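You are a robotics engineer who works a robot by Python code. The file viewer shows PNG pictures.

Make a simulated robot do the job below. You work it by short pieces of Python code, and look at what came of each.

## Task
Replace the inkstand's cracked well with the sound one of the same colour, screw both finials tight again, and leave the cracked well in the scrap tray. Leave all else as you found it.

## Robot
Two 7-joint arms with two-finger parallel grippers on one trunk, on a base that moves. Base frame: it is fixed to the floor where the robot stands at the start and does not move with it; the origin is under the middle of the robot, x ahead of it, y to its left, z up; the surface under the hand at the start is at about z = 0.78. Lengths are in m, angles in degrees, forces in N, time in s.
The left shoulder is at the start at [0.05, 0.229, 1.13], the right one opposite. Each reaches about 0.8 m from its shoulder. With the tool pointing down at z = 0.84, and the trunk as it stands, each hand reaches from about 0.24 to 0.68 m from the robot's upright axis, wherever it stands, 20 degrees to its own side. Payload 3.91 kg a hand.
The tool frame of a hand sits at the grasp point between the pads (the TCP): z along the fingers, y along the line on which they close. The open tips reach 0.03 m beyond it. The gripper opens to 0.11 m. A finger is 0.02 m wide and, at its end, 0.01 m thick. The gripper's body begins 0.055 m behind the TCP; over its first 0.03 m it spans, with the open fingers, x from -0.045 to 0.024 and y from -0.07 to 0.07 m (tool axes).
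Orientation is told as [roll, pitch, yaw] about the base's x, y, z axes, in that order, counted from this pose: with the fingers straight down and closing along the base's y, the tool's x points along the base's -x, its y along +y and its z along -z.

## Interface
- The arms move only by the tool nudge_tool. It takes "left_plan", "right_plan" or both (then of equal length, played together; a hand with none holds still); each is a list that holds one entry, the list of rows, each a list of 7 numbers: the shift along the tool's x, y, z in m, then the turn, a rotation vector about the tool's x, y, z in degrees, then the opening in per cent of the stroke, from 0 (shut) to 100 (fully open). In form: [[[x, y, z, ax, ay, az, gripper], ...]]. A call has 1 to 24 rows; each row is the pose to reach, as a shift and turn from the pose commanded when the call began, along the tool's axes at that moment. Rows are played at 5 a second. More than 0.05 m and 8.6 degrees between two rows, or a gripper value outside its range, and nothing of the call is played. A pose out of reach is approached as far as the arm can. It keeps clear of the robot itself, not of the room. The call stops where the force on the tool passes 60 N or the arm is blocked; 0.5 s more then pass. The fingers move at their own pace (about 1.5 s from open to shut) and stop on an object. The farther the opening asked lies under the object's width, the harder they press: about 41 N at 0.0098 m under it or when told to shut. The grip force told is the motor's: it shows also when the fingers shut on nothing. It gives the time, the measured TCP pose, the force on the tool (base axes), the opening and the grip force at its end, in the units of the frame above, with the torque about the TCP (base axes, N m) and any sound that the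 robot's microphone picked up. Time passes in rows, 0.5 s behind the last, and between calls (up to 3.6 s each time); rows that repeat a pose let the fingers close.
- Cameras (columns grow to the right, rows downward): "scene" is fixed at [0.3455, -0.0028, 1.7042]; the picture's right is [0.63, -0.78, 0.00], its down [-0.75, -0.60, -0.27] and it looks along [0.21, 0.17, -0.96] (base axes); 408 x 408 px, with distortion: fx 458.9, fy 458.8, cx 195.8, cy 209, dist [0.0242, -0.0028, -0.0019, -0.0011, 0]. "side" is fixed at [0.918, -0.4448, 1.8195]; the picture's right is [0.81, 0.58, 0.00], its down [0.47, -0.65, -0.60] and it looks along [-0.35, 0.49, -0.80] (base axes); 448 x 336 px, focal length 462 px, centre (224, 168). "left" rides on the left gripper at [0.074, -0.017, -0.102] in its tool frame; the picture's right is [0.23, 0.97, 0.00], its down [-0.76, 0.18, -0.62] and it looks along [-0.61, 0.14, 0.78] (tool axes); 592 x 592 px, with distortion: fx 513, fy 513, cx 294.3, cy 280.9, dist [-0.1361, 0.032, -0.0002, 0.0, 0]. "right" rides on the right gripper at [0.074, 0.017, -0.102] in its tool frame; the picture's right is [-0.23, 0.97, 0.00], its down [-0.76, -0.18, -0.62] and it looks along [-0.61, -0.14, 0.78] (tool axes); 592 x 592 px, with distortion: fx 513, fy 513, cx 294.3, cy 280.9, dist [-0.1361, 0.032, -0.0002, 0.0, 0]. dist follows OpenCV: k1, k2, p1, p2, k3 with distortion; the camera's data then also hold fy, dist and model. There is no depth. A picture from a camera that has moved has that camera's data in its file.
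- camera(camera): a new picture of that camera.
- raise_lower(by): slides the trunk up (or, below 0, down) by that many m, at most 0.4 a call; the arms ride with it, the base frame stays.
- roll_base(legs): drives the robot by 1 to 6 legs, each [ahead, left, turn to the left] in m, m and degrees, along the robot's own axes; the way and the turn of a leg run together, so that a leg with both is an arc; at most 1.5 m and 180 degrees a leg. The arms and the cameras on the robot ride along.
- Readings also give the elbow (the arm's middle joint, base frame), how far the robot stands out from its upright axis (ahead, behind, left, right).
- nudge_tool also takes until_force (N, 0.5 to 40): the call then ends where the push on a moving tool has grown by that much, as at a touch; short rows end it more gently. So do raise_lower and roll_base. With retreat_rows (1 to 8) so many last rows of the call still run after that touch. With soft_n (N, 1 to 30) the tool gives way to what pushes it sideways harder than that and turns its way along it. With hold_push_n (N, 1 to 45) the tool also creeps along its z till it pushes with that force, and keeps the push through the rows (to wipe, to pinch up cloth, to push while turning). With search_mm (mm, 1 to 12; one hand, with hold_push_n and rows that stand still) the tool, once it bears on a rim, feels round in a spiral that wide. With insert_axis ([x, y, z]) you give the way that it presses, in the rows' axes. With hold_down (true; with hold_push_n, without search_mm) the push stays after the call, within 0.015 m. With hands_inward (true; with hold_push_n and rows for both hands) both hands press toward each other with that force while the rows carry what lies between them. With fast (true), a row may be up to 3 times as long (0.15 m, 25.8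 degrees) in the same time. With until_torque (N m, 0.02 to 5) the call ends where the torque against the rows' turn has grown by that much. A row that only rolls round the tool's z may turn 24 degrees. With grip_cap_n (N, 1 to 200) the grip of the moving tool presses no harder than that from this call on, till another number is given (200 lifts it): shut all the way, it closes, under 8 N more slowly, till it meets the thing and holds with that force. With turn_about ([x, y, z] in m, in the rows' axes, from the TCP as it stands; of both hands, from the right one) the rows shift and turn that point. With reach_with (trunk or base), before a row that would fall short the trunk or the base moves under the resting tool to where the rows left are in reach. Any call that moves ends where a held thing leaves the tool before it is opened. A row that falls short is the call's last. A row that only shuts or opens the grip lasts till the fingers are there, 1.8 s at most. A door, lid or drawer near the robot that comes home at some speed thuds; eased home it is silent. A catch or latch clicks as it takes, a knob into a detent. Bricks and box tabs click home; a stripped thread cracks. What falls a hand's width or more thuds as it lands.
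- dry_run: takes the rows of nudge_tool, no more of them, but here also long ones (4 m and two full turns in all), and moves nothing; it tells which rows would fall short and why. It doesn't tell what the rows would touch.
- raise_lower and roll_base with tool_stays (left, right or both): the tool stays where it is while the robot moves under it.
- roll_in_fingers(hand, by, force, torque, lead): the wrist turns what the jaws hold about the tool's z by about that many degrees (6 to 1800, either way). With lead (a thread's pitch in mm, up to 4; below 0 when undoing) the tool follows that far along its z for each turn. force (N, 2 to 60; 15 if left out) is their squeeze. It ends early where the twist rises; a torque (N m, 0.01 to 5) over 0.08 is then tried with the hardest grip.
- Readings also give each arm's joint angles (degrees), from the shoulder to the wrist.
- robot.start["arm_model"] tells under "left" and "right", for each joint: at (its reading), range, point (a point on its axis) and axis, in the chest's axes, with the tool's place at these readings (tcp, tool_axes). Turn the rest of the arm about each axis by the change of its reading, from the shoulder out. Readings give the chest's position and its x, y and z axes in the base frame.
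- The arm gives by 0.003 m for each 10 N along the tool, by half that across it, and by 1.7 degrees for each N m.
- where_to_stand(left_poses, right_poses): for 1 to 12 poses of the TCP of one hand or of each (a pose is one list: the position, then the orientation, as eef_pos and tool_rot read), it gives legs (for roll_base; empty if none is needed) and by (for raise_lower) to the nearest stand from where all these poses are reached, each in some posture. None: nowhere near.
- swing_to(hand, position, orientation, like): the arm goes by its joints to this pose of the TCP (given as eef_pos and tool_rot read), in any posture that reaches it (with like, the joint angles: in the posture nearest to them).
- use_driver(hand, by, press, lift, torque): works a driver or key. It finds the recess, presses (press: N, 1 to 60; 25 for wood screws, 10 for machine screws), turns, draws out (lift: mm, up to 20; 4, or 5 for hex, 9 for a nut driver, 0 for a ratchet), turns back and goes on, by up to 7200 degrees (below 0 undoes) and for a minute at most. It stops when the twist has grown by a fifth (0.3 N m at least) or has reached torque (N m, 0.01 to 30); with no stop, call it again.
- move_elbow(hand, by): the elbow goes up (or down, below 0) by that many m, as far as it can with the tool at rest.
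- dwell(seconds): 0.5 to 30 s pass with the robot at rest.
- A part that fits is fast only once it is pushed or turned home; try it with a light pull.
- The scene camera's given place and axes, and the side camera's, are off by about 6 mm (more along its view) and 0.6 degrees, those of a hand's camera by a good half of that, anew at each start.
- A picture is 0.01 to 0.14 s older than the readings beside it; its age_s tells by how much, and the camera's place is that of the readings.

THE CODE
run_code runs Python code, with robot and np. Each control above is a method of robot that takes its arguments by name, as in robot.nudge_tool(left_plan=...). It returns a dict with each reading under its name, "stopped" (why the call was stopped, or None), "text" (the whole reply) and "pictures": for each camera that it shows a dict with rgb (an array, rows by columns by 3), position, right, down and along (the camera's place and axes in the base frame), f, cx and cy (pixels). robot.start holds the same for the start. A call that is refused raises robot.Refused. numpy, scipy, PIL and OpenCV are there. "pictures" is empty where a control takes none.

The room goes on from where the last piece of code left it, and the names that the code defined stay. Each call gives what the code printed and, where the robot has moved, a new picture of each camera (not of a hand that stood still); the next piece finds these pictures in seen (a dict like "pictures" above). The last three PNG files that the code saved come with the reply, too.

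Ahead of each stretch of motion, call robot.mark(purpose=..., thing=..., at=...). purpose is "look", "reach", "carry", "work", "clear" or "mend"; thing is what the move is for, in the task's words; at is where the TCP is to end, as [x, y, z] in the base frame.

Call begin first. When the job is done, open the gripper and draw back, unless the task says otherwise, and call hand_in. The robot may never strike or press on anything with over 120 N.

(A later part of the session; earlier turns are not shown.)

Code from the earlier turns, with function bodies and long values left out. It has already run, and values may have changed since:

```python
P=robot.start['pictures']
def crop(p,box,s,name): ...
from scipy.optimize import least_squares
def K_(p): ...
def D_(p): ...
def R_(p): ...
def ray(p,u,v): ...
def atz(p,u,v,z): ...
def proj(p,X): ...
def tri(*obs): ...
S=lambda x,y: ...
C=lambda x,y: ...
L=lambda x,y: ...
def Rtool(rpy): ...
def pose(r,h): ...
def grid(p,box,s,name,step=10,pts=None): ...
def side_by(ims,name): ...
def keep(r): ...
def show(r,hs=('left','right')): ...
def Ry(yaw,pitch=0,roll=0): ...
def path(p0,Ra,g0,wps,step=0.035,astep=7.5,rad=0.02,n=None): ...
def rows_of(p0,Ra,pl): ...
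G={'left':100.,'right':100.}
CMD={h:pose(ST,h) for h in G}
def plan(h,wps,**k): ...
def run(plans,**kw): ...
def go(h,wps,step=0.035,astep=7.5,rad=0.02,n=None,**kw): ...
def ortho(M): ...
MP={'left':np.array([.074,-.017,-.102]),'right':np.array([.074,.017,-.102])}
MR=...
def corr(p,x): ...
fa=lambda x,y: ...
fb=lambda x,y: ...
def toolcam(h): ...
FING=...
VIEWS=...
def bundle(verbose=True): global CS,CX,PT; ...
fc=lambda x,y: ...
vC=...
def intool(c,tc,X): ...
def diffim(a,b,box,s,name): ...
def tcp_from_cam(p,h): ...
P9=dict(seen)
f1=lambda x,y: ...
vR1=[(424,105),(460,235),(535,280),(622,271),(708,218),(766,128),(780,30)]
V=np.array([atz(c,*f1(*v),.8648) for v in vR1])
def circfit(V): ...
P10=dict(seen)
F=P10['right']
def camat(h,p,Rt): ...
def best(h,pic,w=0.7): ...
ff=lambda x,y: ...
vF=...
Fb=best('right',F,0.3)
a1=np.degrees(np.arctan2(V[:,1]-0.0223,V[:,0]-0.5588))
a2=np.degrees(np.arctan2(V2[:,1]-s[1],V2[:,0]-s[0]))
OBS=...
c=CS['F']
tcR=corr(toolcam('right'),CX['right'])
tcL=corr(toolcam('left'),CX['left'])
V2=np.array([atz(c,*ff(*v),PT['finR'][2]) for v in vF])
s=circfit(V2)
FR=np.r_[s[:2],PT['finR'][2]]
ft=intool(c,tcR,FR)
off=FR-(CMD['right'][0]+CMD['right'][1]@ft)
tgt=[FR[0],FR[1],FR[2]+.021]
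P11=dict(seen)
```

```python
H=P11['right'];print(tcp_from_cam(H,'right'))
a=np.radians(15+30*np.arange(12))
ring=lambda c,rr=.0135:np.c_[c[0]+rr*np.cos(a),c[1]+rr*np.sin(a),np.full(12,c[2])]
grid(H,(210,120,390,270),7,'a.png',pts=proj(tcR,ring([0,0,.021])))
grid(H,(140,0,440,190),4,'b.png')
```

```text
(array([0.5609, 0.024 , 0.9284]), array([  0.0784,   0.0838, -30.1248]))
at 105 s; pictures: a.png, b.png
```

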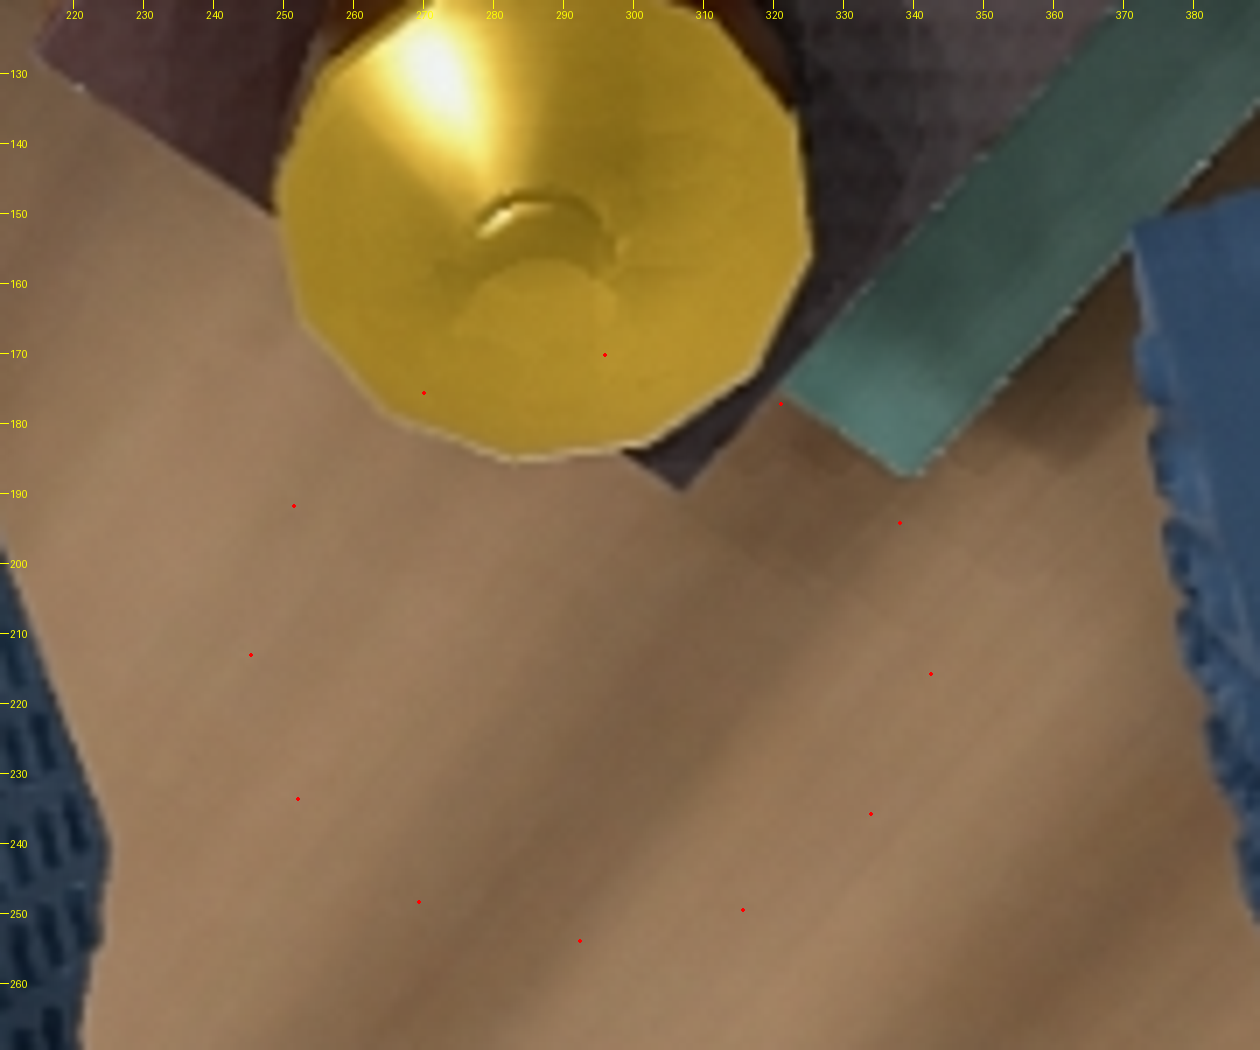

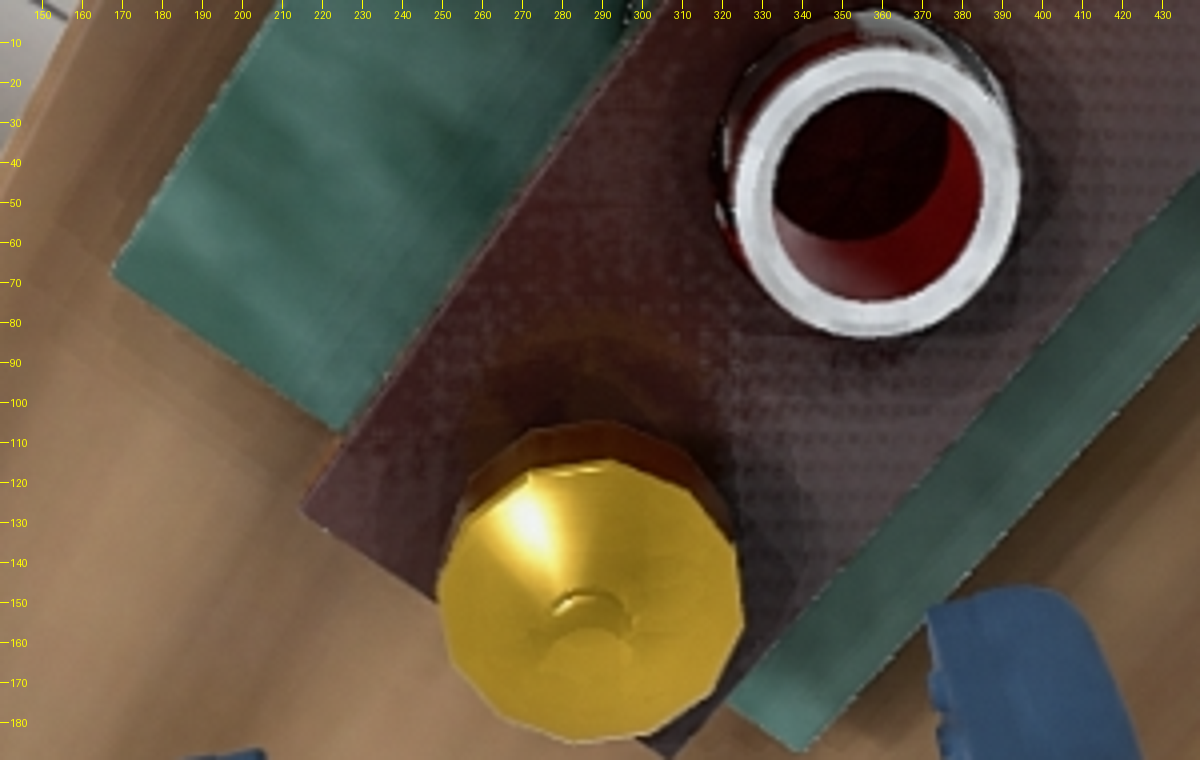

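```python
P11=dict(seen);H=P11['right'];print(tcp_from_cam(H,'right'))
grid(H,(210,120,390,270),7,'a.png',pts=proj(tcR,ring([0,0,.021])))
grid(H,(140,0,440,190),4,'b.png')
```

```text
(array([0.5588, 0.0212, 0.8868]), array([  0.045 ,   0.0983, -35.902 ]))
at 105 s; pictures: a.png, b.png
```

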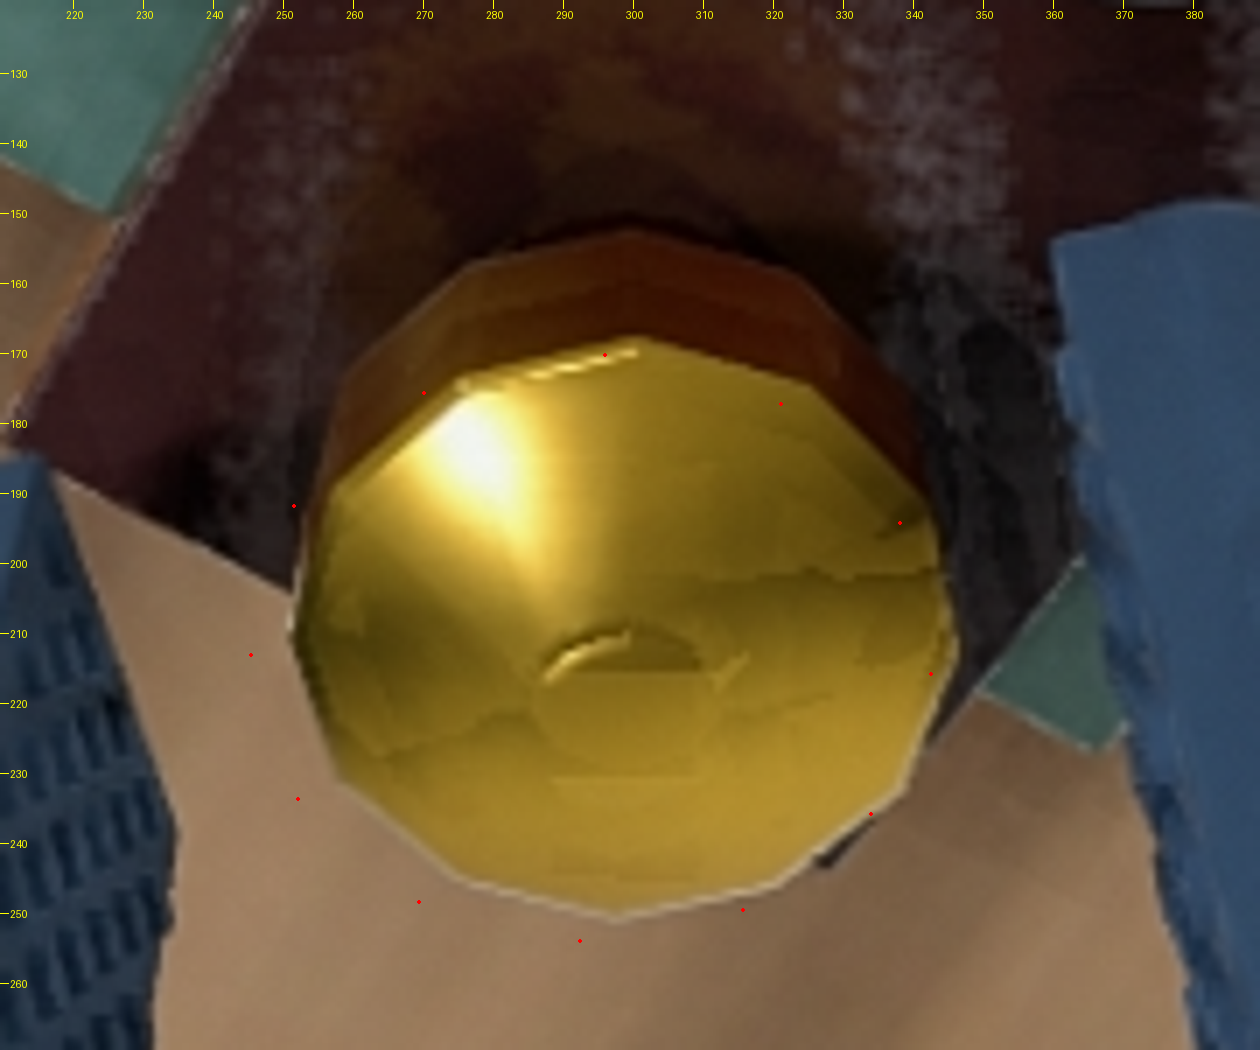

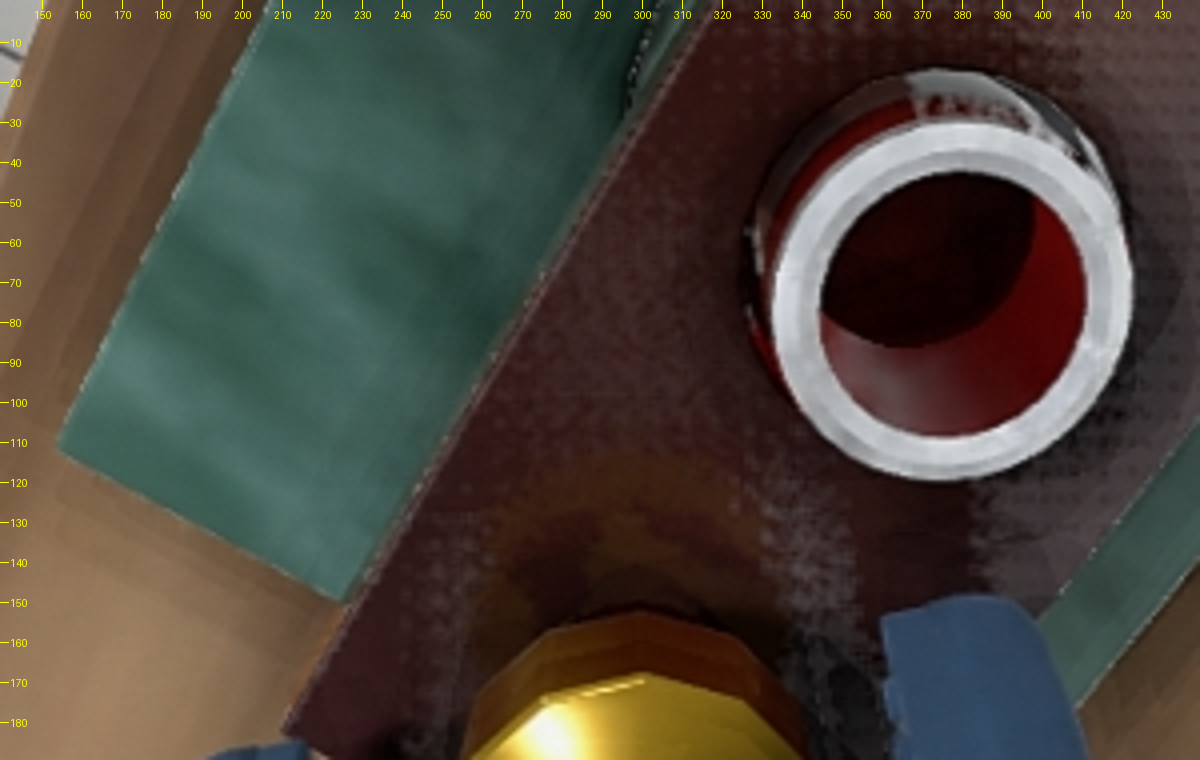

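```python
def fitring(tc,uv,rr=.0135,x0=(0,0,.021)):
    uv=np.array(uv)
    def rg(x):
        a=x[3]+np.radians(30*np.arange(12));return np.c_[x[0]+rr*np.cos(a),x[1]+rr*np.sin(a),np.full(12,x[2])]
    x=np.r_[x0,np.radians(15)]
    pr=proj(tc,rg(x));pr=pr-pr.mean(0)+uv.mean(0) if len(uv)==12 else pr
    idx=[np.argmin(np.linalg.norm(pr-q,axis=1)) for q in uv]
    s=least_squares(lambda x:(proj(tc,rg(x))[idx]-uv).ravel(),x,x_scale=[.001]*3+[.05]);return s.x[:3],np.degrees(s.x[3]),np.sqrt(2*s.cost/len(uv))
fh=lambda x,y:(210+x/7-.5,120+y/7-.5)
vH=[(640,336),(812,385),(928,503),(959,653),(906,793),(778,885),(616,922),(460,880),(338,778),(291,630),(326,490),(455,374)]
print('left ref',fitring(tcL,[fc(*v) for v in vC]))
x,an,e=fitring(tcR,[fh(*v) for v in vH]);print(x,an,e)
sh=[float(np.clip(x[0],-.001,.001)),float(x[1]),.0012];print(sh)
p0,Ra=CMD['right']
robot.mark(purpose='work',thing='right finial',at=list(map(float,p0+Ra@sh)))
r=run({'right':[[*sh,0,0,0,30],[*sh,0,0,0,0]]})
if np.linalg.norm(r['right_force'])<12:
    r=run({'right':[[0,0,0,0,0,-a_,0] for a_ in (2,4,7,10,14)]},until_torque=0.4)
    print(r['text'])
```

```text
left ref (array([ 0.0006, -0.0003,  0.0218]), np.float64(14.108007832219222), np.float64(0.5164795721281903))
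[-0.0004  0.0013  0.0228] 14.454125702266424 0.5587023213137977
[-0.0004349295627194593, 0.001325256461626558, 0.0012]
t 105.5 stopped None
right [0.5605, 0.0226, 0.8869] [-0.2, 0.2, -35.8] F [0.0, -0.7, 0.4] T [-0.13, 0.06, -0.02] w 0.0252 41.6 q [75.6, 18.2, -81.4, 92.2, -103.3, 94.5, -71.6]
right cmd [0.5605 0.0229 0.8846] meas-cmd mm [ 0.0101 -0.2926  2.2929]
t 106.8 stopped None
right [0.5605, 0.0227, 0.8869] [-0.1, 0.1, -22.2] F [1.0, -0.5, -0.6] T [0.0, 0.01, -0.04] w 0.0252 41.0 q [76.3, 18.3, -82.4, 92.3, -102.7, 93.8, -85.0]
right cmd [0.5605 0.0229 0.8846] meas-cmd mm [ 0.0101 -0.1926  2.2929]
clock: 106.8
left_eef_pos: [0.5037, 0.3428, 0.931]
left_tool_rot: [0.3, -0.1, 10.3]
left_force: [0.5, -0.5, -0.4]
left_torque: [-0.02, 0.03, 0.03]
left_grip_width: 0.0415
left_finger_force: 0.1
left_joint angles: [61.8, 65.0, -58.3, 117.7, 82.1, -100.5, 59.0]
left_elbow: [0.2938, 0.55, 1.0698]
right_eef_pos: [0.5605, 0.0227, 0.8869]
right_tool_rot: [-0.1, 0.1, -22.2]
right_force: [1.0, -0.5, -0.6]
right_torque: [0.0, 0.01, -0.04]
right_grip_width: 0.0252
right_finger_force: 41.0
right_joint angles: [76.3, 18.3, -82.4, 92.3, -102.7, 93.8, -85.0]
right_elbow: [0.4536, -0.2568, 1.0615]
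right joints allow a turn about the tool's z of: [260.0, -80.0]
trunk travel left (down, up): [-0.348, 0.155]
robot x, y, heading: [0.1133, 0.0507, 0.2]
stands out: [0.498, 0.295, 0.573, 0.367]
chest position: [0.1109, 0.0495, 1.1285]
chest axes: [[1.0, 0.0, 0.0], [0.0, 1.0, 0.0], [0.0, 0.0, 1.0]]
at 107 s; pictures: scene, right, side
```

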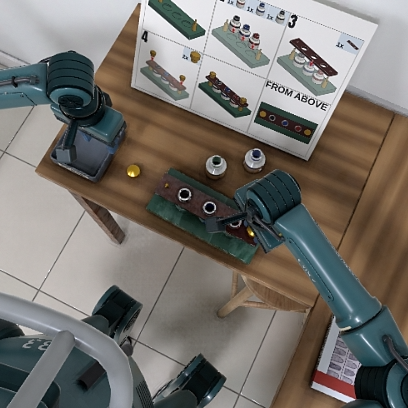

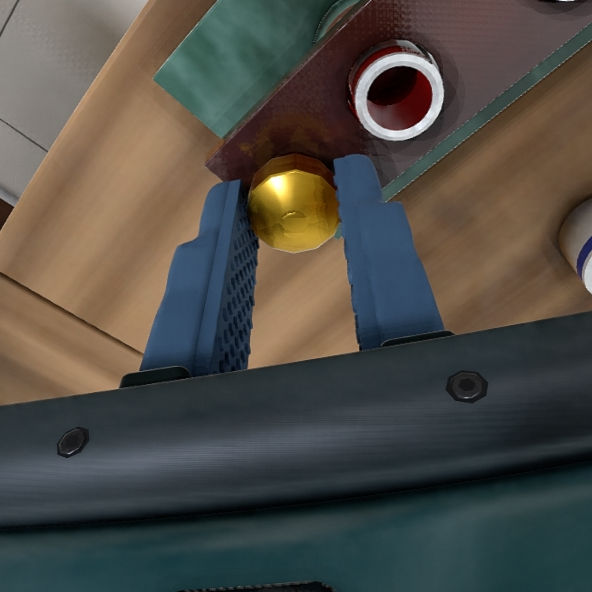

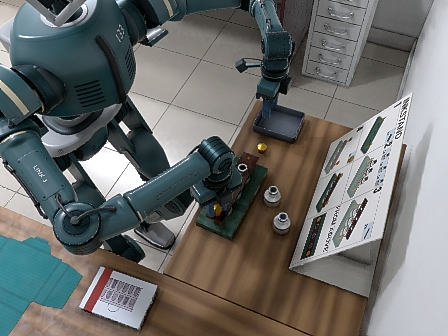

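```python
P12=dict(seen)
robot.mark(purpose='work',thing='right finial',at=[0.5605,0.0229,0.892])
r=keep(robot.roll_in_fingers(hand='right',by=-1440,force=15,lead=-1.2))
print(r['text'])
```

```text
clock: 176.8
left_eef_pos: [0.5037, 0.3428, 0.931]
left_tool_rot: [0.3, -0.1, 10.3]
left_force: [-0.9, 0.5, 0.6]
left_mean force: [0.17, 0.39, 0.25]
left_torque: [-0.02, -0.02, -0.02]
left_grip_width: 0.0415
left_finger_force: 0.0
left_joint angles: [61.8, 65.0, -58.3, 117.7, 82.1, -100.5, 59.0]
left_elbow: [0.2938, 0.55, 1.0698]
right_eef_pos: [0.5602, 0.0216, 0.8891]
right_tool_rot: [0.1, 0.7, 38.2]
right_force: [0.5, -0.3, 0.0]
right_mean force: [0.08, 0.12, 0.21]
right_torque: [-0.02, -0.01, -0.02]
right_grip_width: 0.0397
right_finger_force: 0.0
right_joint angles: [82.9, 18.5, -90.1, 91.9, -96.2, 88.3, -144.7]
right_elbow: [0.4597, -0.2586, 1.0913]
trunk travel left (down, up): [-0.349, 0.154]
robot x, y, heading: [0.1133, 0.0507, 0.2]
stands out: [0.504, 0.295, 0.573, 0.363]
chest position: [0.1109, 0.0495, 1.1285]
chest axes: [[1.0, 0.0, 0.0], [0.0, 1.0, 0.0], [0.0, 0.0, 1.0]]
fingers rolled: -960.0
strokes: 6
at 177 s; pictures: scene, right, side
```

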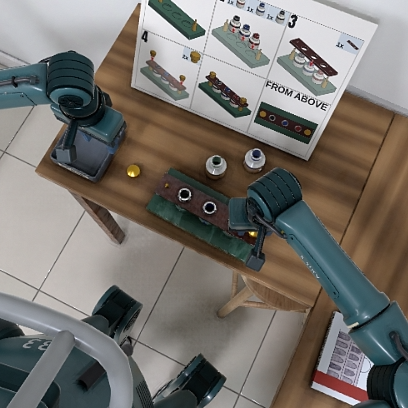

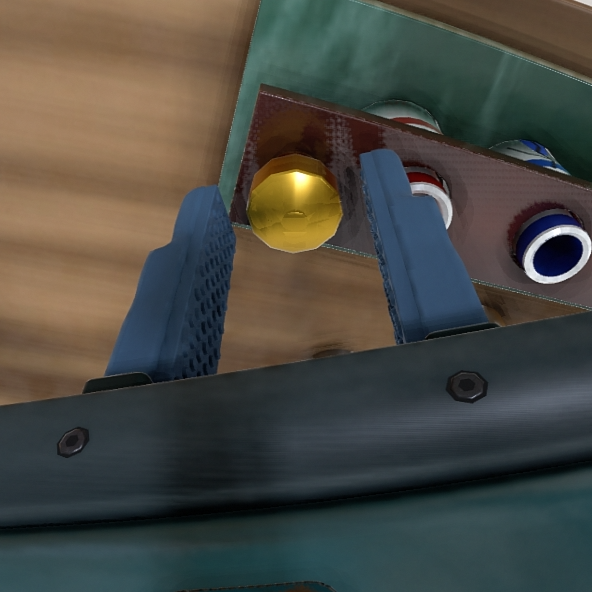

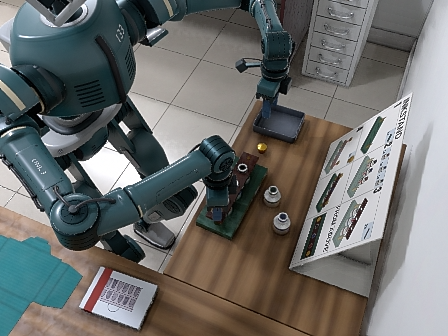

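```python
P13=dict(seen)
grid(P13['right'],(350,80,592,300),5,'a.png')
robot.mark(purpose='work',thing='right finial',at=[0.5605,0.0229,0.893])
r=keep(robot.roll_in_fingers(hand='right',by=-720,force=15,lead=-1.2))
print(r['text'])
```

```text
clock: 235.1
left_eef_pos: [0.5037, 0.3428, 0.931]
left_tool_rot: [0.3, -0.1, 10.3]
left_force: [0.5, 0.4, 0.4]
left_mean force: [0.02, -0.06, -0.18]
left_torque: [-0.02, 0.01, -0.01]
left_grip_width: 0.0415
left_finger_force: 0.1
left_joint angles: [61.8, 65.0, -58.3, 117.7, 82.1, -100.5, 59.0]
left_elbow: [0.2938, 0.55, 1.0698]
right_eef_pos: [0.5612, 0.0214, 0.8919]
right_tool_rot: [0.4, 0.8, 38.8]
right_force: [0.8, -0.3, -0.6]
right_mean force: [0.27, 0.04, -0.27]
right_torque: [0.01, -0.02, -0.01]
right_grip_width: 0.0404
right_finger_force: 0.2
right_joint angles: [83.6, 18.5, -90.3, 91.8, -95.4, 88.2, -145.4]
right_elbow: [0.4594, -0.2586, 1.0966]
trunk travel left (down, up): [-0.349, 0.154]
robot x, y, heading: [0.1133, 0.0507, 0.2]
stands out: [0.506, 0.295, 0.573, 0.364]
chest position: [0.1109, 0.0495, 1.1285]
chest axes: [[1.0, 0.0, 0.0], [0.0, 1.0, 0.0], [0.0, 0.0, 1.0]]
fingers rolled: -720.0
strokes: 5
at 235 s; pictures: scene, right, side, a.png
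```

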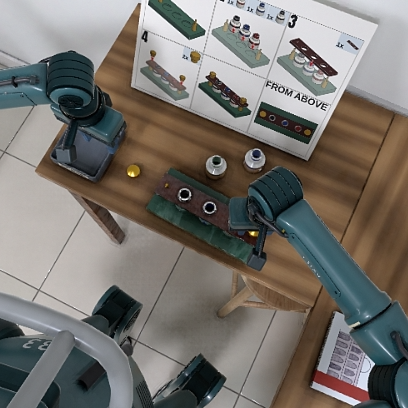

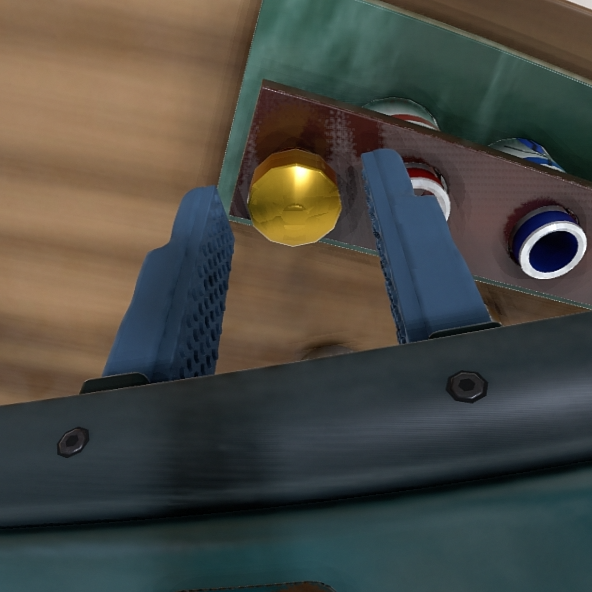

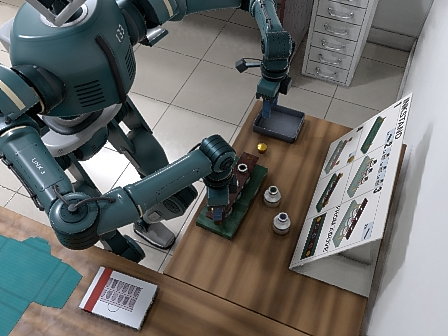

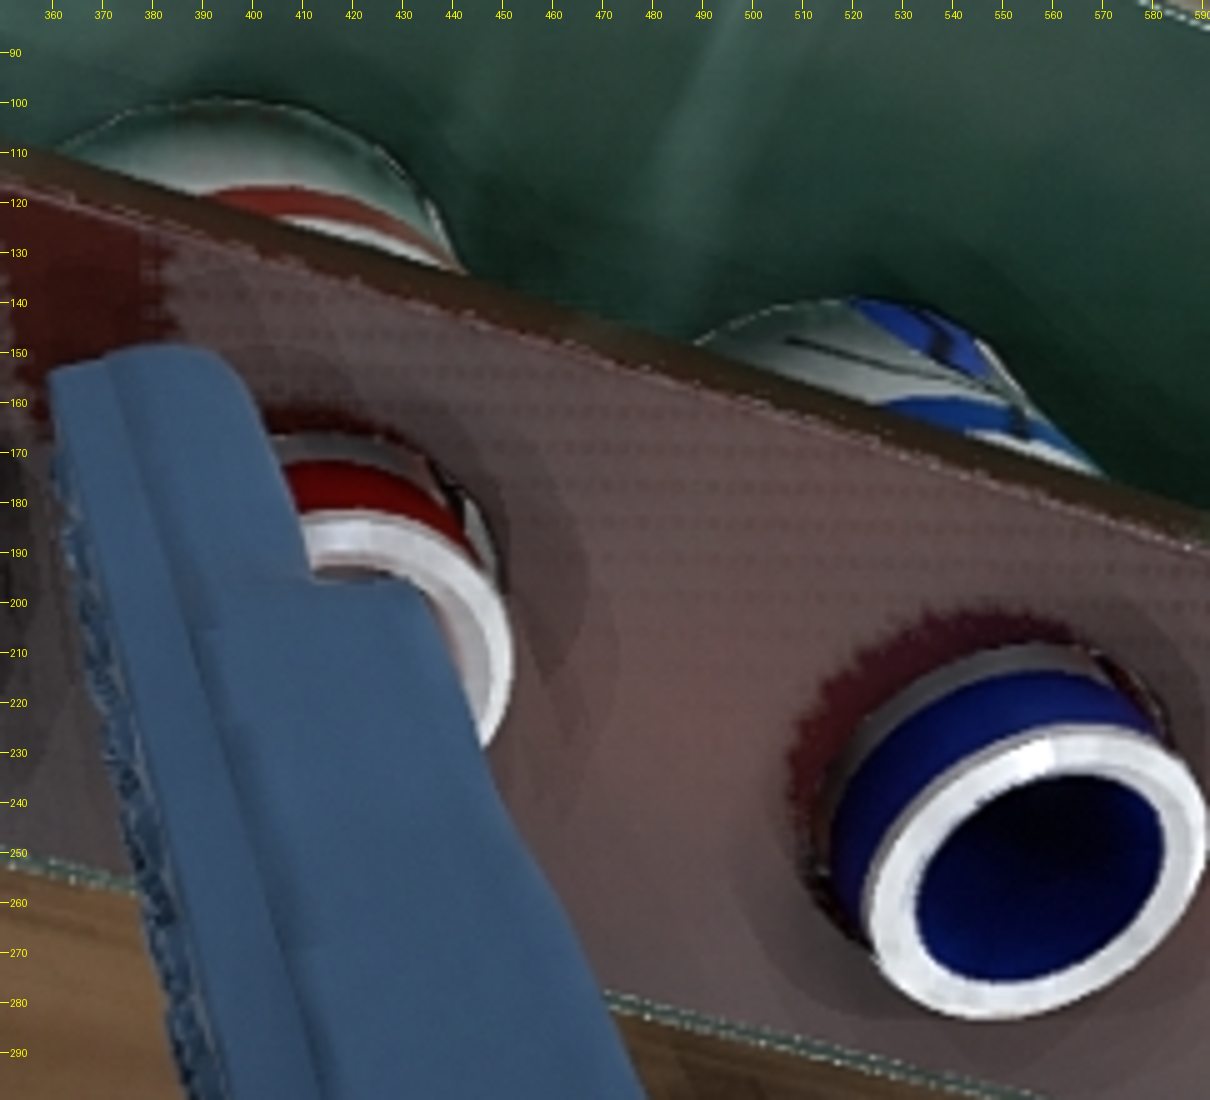

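```python
P14=dict(seen)
side_by([grid(q['right'],(200,70,360,270),3.5,None) for q in (P12,P13,P14)],'a.png')
side_by([grid(q['right'],(235,140,355,262),6,None) for q in (P13,P14)],'b.png')
diffim(P9['side'],P14['side'],(185,140,305,250),4,'c.png')
for q in (P12,P13,P14):print(tcp_from_cam(q['right'],'right'))
```

```text
(array([0.56  , 0.0213, 0.8852]), array([ -0.1331,   0.2109, -22.1979]))
(array([0.559 , 0.0221, 0.8875]), array([ 0.3455,  0.6462, 38.3012]))
(array([0.5603, 0.0223, 0.8908]), array([ 0.4435,  0.7452, 38.8721]))
at 235 s; pictures: a.png, b.png, c.png
```

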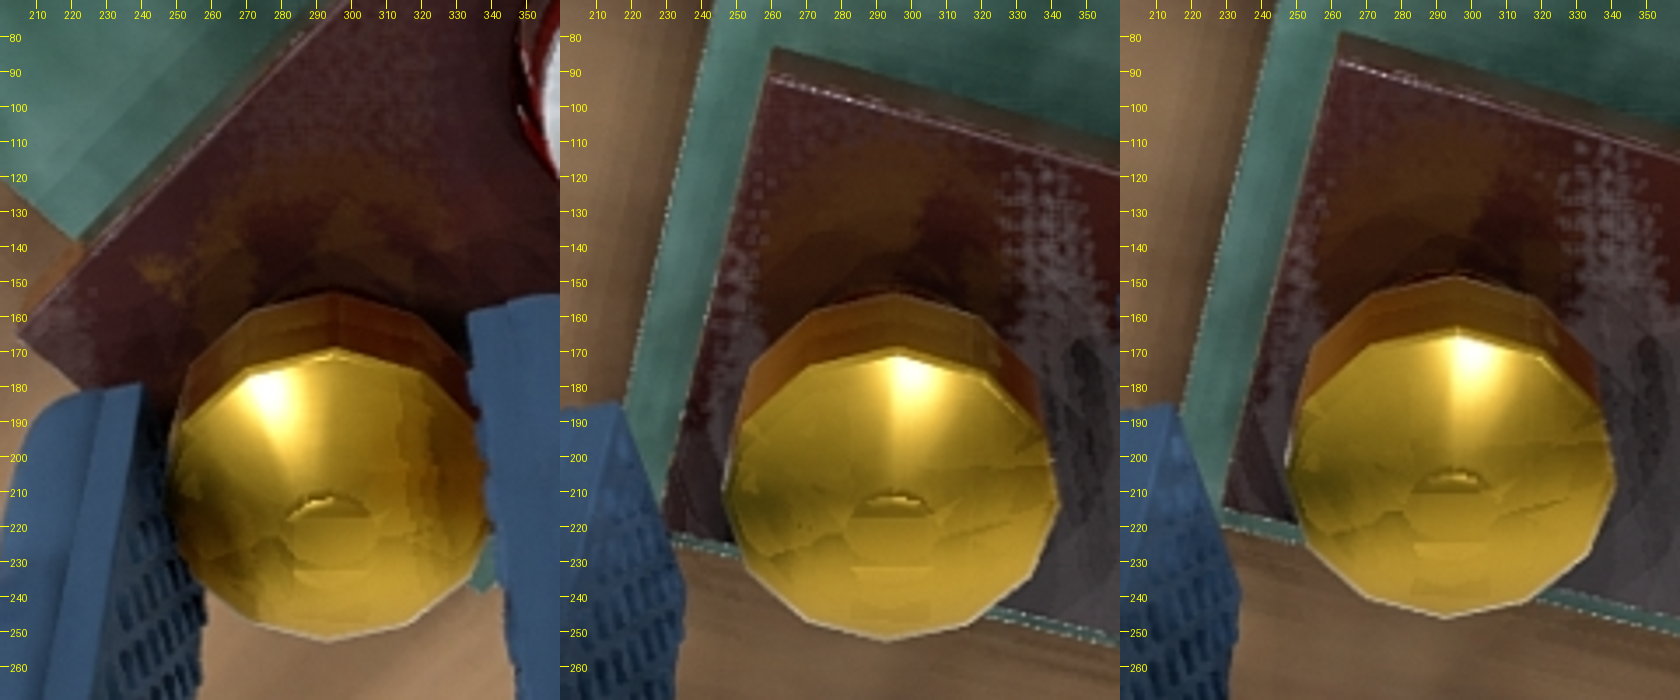

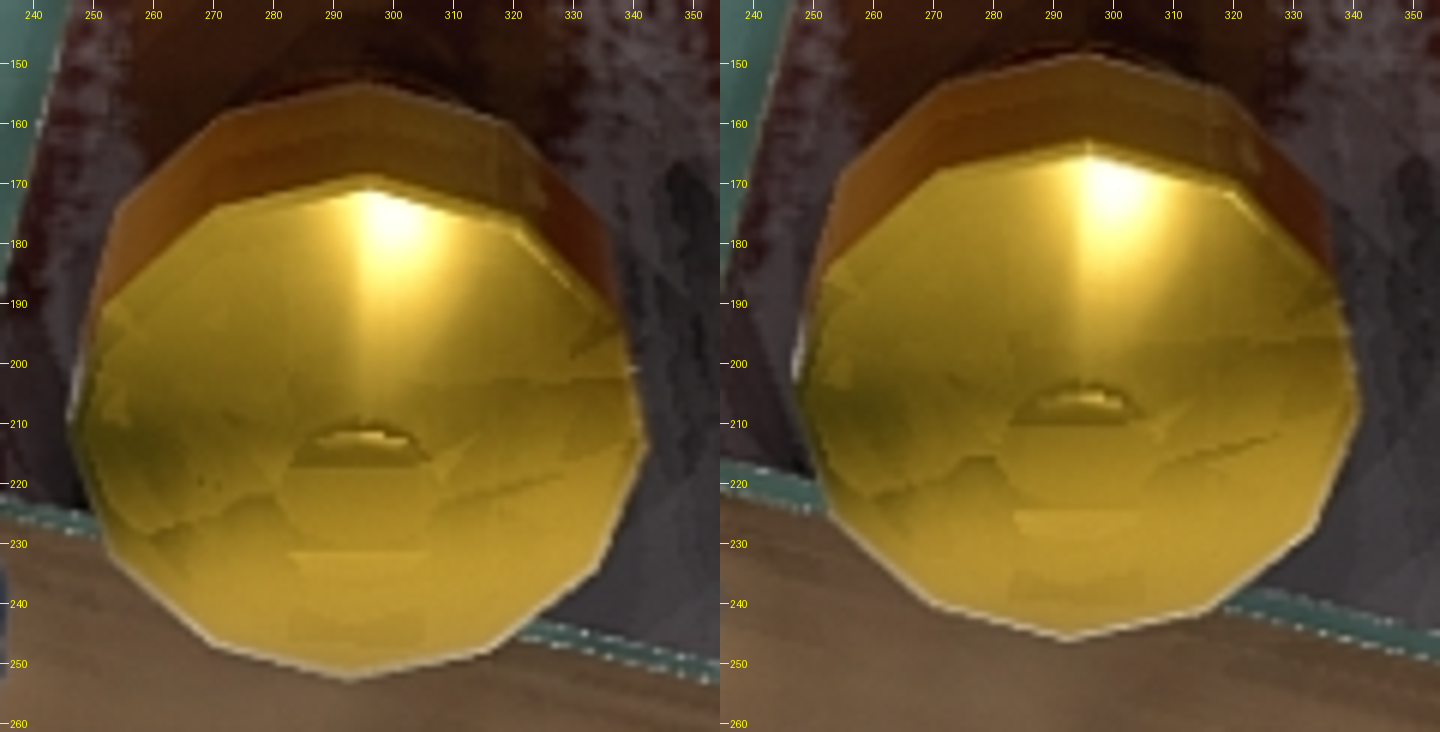

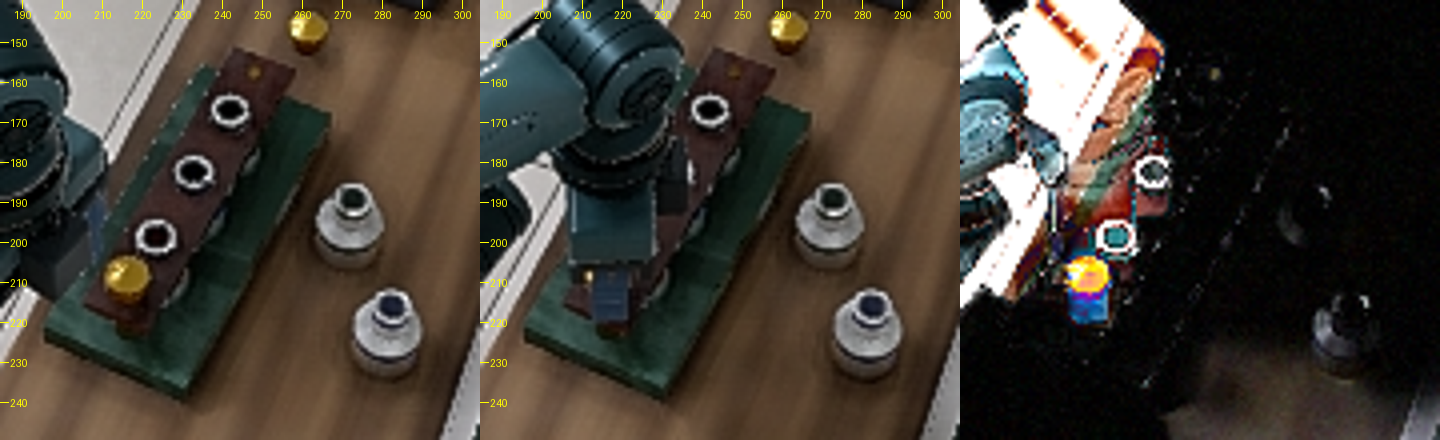

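```python
f14=lambda x,y:(235+(x-720)/6-.5,140+y/6-.5)
v14=[(1088,139),(1236,186),(1335,290),(1363,410),(1316,531),(1205,613),(1067,641),(930,605),(828,517),(793,392),(822,277),(937,171)]
x,an,e=fitring(tcR,[f14(*v) for v in v14]);print(x,an,e)
pm=(np.array(r['right_eef_pos'])+tcp_from_cam(P14['right'],'right')[0])/2
CMD['right']=(pm,Rtool([0.42,0.77,38.83]));G['right']=36.5
fin=pm+CMD['right'][1]@x;print('finial',fin)
tgt=fin+[0,0,.021]
robot.mark(purpose='work',thing='right finial',at=list(map(float,tgt+[0,0,.012])))
p0,Ra=CMD['right'];row=rows_of(p0,Ra,[(tgt,Ry(38.83),33),(tgt,Ry(38.83),0)])
r=run({'right':row},grip_cap_n=20)
r=run({'right':[[0,0,-d,0,0,0,0] for d in (.002,.004,.007,.010,.014)]},until_force=5)
```

```text
[0.0004 0.0001 0.0245] 15.010974318187705 0.6832235445633255
finial [0.5601 0.0216 0.8669]
t 236.3 stopped None
right [0.5595, 0.0217, 0.8876] [0.0, 0.1, 38.9] F [0.3, 0.8, -0.6] T [0.03, 0.05, 0.01] w 0.0257 19.8 q [83.3, 18.8, -90.7, 92.8, -96.5, 87.5, -144.7]
right cmd [0.5601 0.0216 0.8879] meas-cmd mm [-0.5531  0.0816 -0.3095]
t 237.8 stopped None
right [0.5589, 0.0214, 0.9029] [0.0, 0.1, 38.9] F [-0.9, -0.6, -0.7] T [0.01, -0.03, 0.0] w 0.0257 18.9 q [84.7, 18.8, -89.8, 93.0, -95.2, 88.9, -144.7]
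right cmd [0.5601 0.0216 0.9019] meas-cmd mm [-1.1531 -0.2184  0.9905]
at 238 s; pictures: scene, right, side
```

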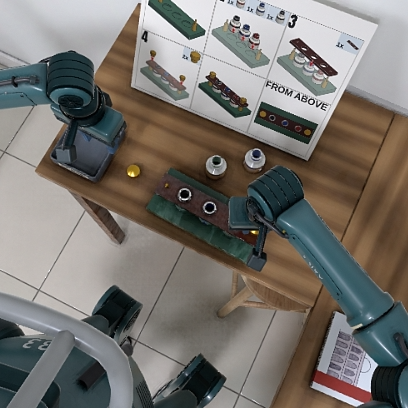

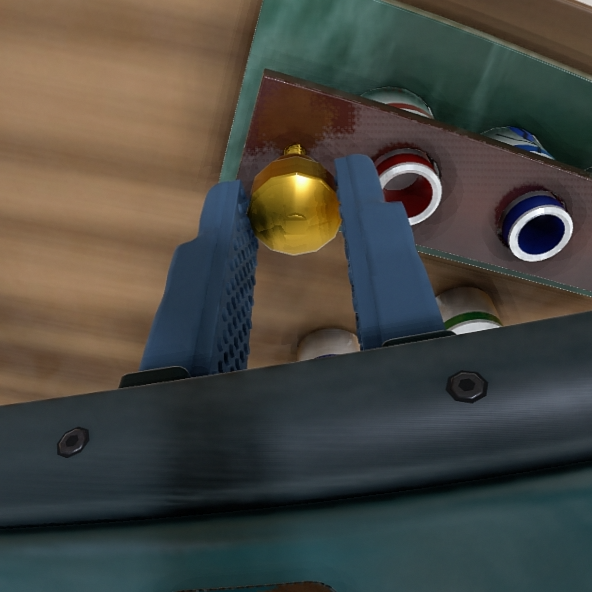

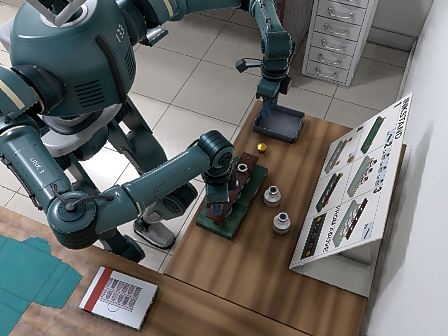

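```python
P15=dict(seen);OFFR=CMD['right'];Rr=Ry(38.83)
robot.mark(purpose='carry',thing='right finial',at=[0.585,-0.06,0.824])
r=go('right',[([0.5645,0.006,0.908],Rr,0),([0.585,-0.06,0.895],Rr,0),([0.585,-0.06,0.831],Rr,0)],step=0.024,rad=0.018)
r=run({'right':[[0,0,d,0,0,0,0] for d in (.002,.004,.006,.008,.010,.012,.014)]},until_force=3)
grid(P15['right'],(235,120,355,262),7,'a.png')
```

```text
t 240.1 stopped None
right [0.5833, -0.0586, 0.8316] [0.0, 0.1, 38.9] F [-0.9, 0.0, -0.9] T [-0.01, 0.0, -0.01] w 0.0257 19.5 q [78.0, 29.5, -93.2, 91.9, -100.9, 81.4, -155.4]
right cmd [ 0.585 -0.06   0.831] meas-cmd mm [-1.7  1.4  0.6]
t 242.0 stopped stopped in row 7 (right hand): the force on the tool changed by as much as was asked; the commanded pose now lies on the row's line, as far along as the tool got
right [0.584, -0.059, 0.8227] [0.0, 0.1, 38.9] F [-1.1, -0.3, 0.4] T [0.01, 0.03, 0.0] w 0.0257 19.8 q [77.2, 29.1, -93.6, 91.0, -101.5, 80.5, -155.7]
right cmd [ 0.584  -0.059   0.8227] meas-cmd mm [0. 0. 0.]
at 242 s; pictures: scene, right, side, a.png
```

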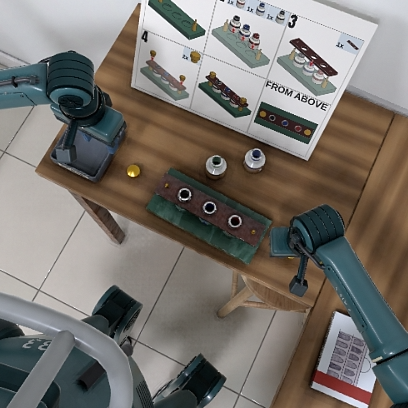

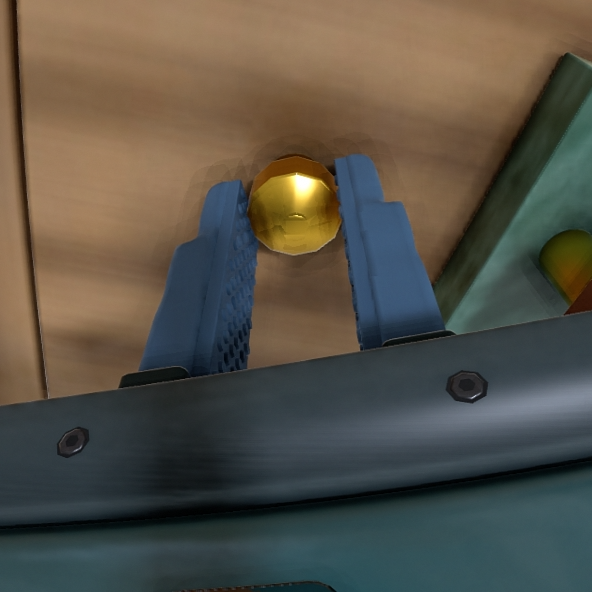

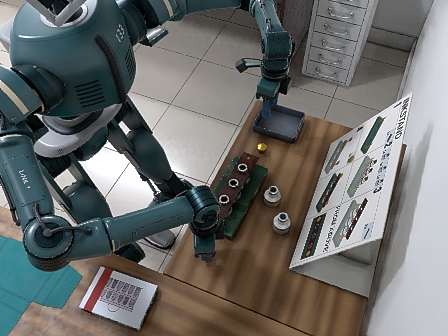

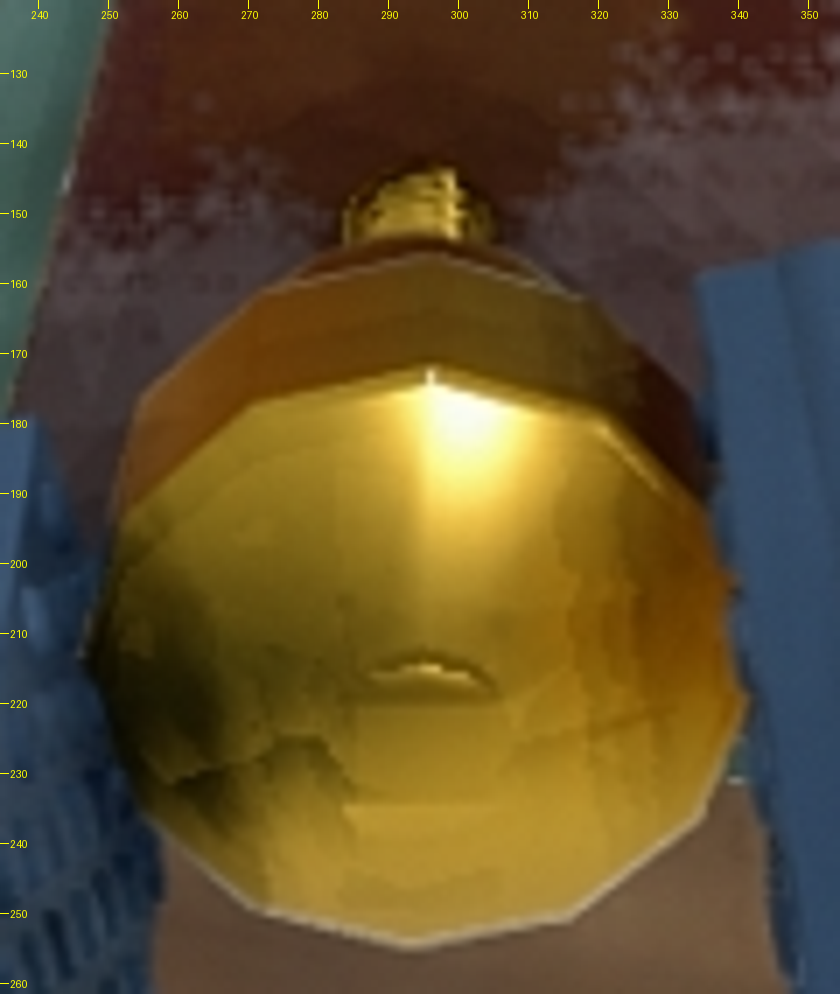

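```python
P16=dict(seen);print(tcp_from_cam(P16['right'],'right'))
CMD['right']=(np.array([0.585,-0.06,0.8225]),Rr);PARKR=CMD['right']
p0,Ra=CMD['right']
BAR=np.array([0.5438,0.1159]);YB=-80.55
robot.mark(purpose='clear',thing='right finial',at=[0.585,-0.06,0.862])
r=run({'right':[[0,0,0,0,0,0,38],[0,0,-.012,0,0,0,38],[0,0,-.04,0,0,0,38]]})
robot.mark(purpose='reach',thing='inkstand bar',at=[*map(float,BAR),0.905])
r=go('right',[([0.58,-0.04,0.905],Ry(15),45),([*BAR,0.905],Ry(YB),60)],step=0.03,astep=7.5)
```

```text
(array([ 0.5844, -0.0576,  0.8215]), array([-0.1   ,  0.1294, 38.919 ]))
t 243.3 stopped None
right [0.5857, -0.0591, 0.8619] [0.0, 0.1, 38.9] F [1.1, 0.4, -0.3] T [-0.01, 0.0, 0.02] w 0.0415 0.1 q [80.8, 30.1, -91.5, 93.3, -98.4, 84.4, -155.2]
right cmd [ 0.585  -0.06    0.8625] meas-cmd mm [ 0.7  0.9 -0.6]
t 247.7 stopped None
right [0.5434, 0.1171, 0.9057] [0.1, -0.3, -80.7] F [0.2, -0.4, -0.2] T [0.01, 0.04, -0.01] w 0.0664 0.2 q [81.6, 2.4, -86.0, 82.1, -98.9, 92.7, -20.2]
right cmd [0.5438 0.1159 0.905 ] meas-cmd mm [-0.4  1.2  0.7]
at 248 s; pictures: scene, right, side
```

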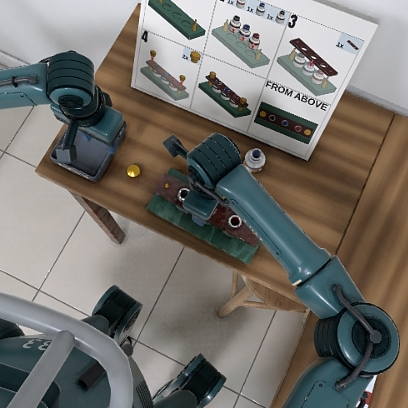

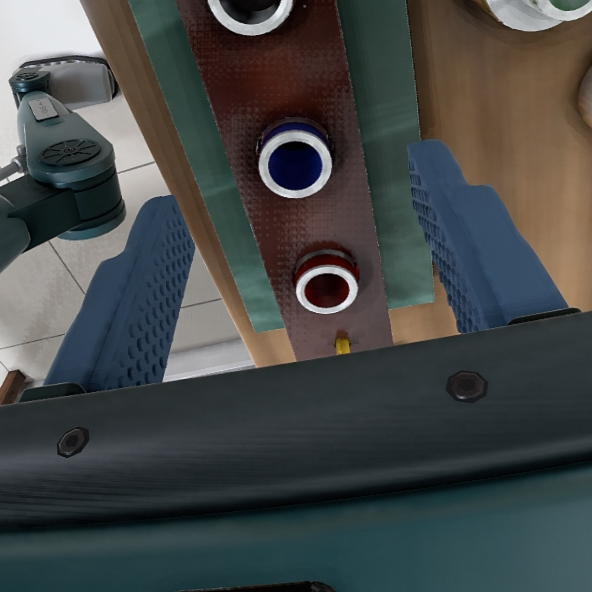

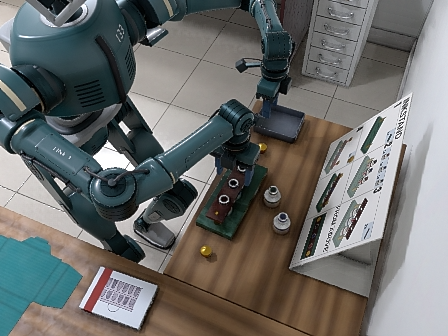

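```python
P17=dict(seen);I=P17['right'];print(tcp_from_cam(I,'right'))
def edge_pts(img,p,q,half=5,n=25,sign=0):
    """subpixel strongest colour edge across the segment p-q"""
    from scipy.ndimage import map_coordinates,gaussian_filter
    im=gaussian_filter(img.astype(float),(0.8,0.8,0));p=np.array(p,float);q=np.array(q,float);d=(q-p)/np.linalg.norm(q-p);nn=np.array([-d[1],d[0]]);out=[]
    s=np.arange(-half,half+.01,.25)
    for t in np.linspace(0,1,n):
        c=p+t*(q-p);xy=c+s[:,None]*nn
        v=np.stack([map_coordinates(im[...,k],[xy[:,1],xy[:,0]],order=1) for k in range(3)],1)
        g=np.abs(np.gradient(v[:,0]-v[:,1]));w=np.clip(g-0.6*g.max(),0,None);out.append(c+nn*(w@s)/w.sum())
    return np.array(out)
e1=edge_pts(I['rgb'],(180,10),(283,325));e2=edge_pts(I['rgb'],(337,10),(386,300))
zt=0.905+.0005-0.8428
for e in (e1,e2):
    Q=np.array([atz(tcR,u,v,zt) for u,v in e]);k=np.polyfit(Q[:,0],Q[:,1],1);print('edge y at x=0',k[1],'slope deg',np.degrees(k[0]),np.std(Q[:,1]-np.polyval(k,Q[:,0])))
print('blue',atz(tcR,295.3,165,zt-.009),'red',atz(tcR,326.7,290,zt-.009))
grid(I,(160,0,440,370),3,'a.png',pts=np.r_[e1,e2])
```

```text
(array([0.5437, 0.1164, 0.9037]), array([  0.0115,  -0.3125, -80.5542]))
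edge y at x=0 -0.022679931841944452 slope deg -0.2731045011353749 5.486645242594706e-05
edge y at x=0 0.02319445501475907 slope deg -0.24915383583626366 5.4204597058315465e-05
blue [-0.0009  0.0005  0.0537] red [-0.0559  0.0006  0.0537]
at 248 s; pictures: a.png
```

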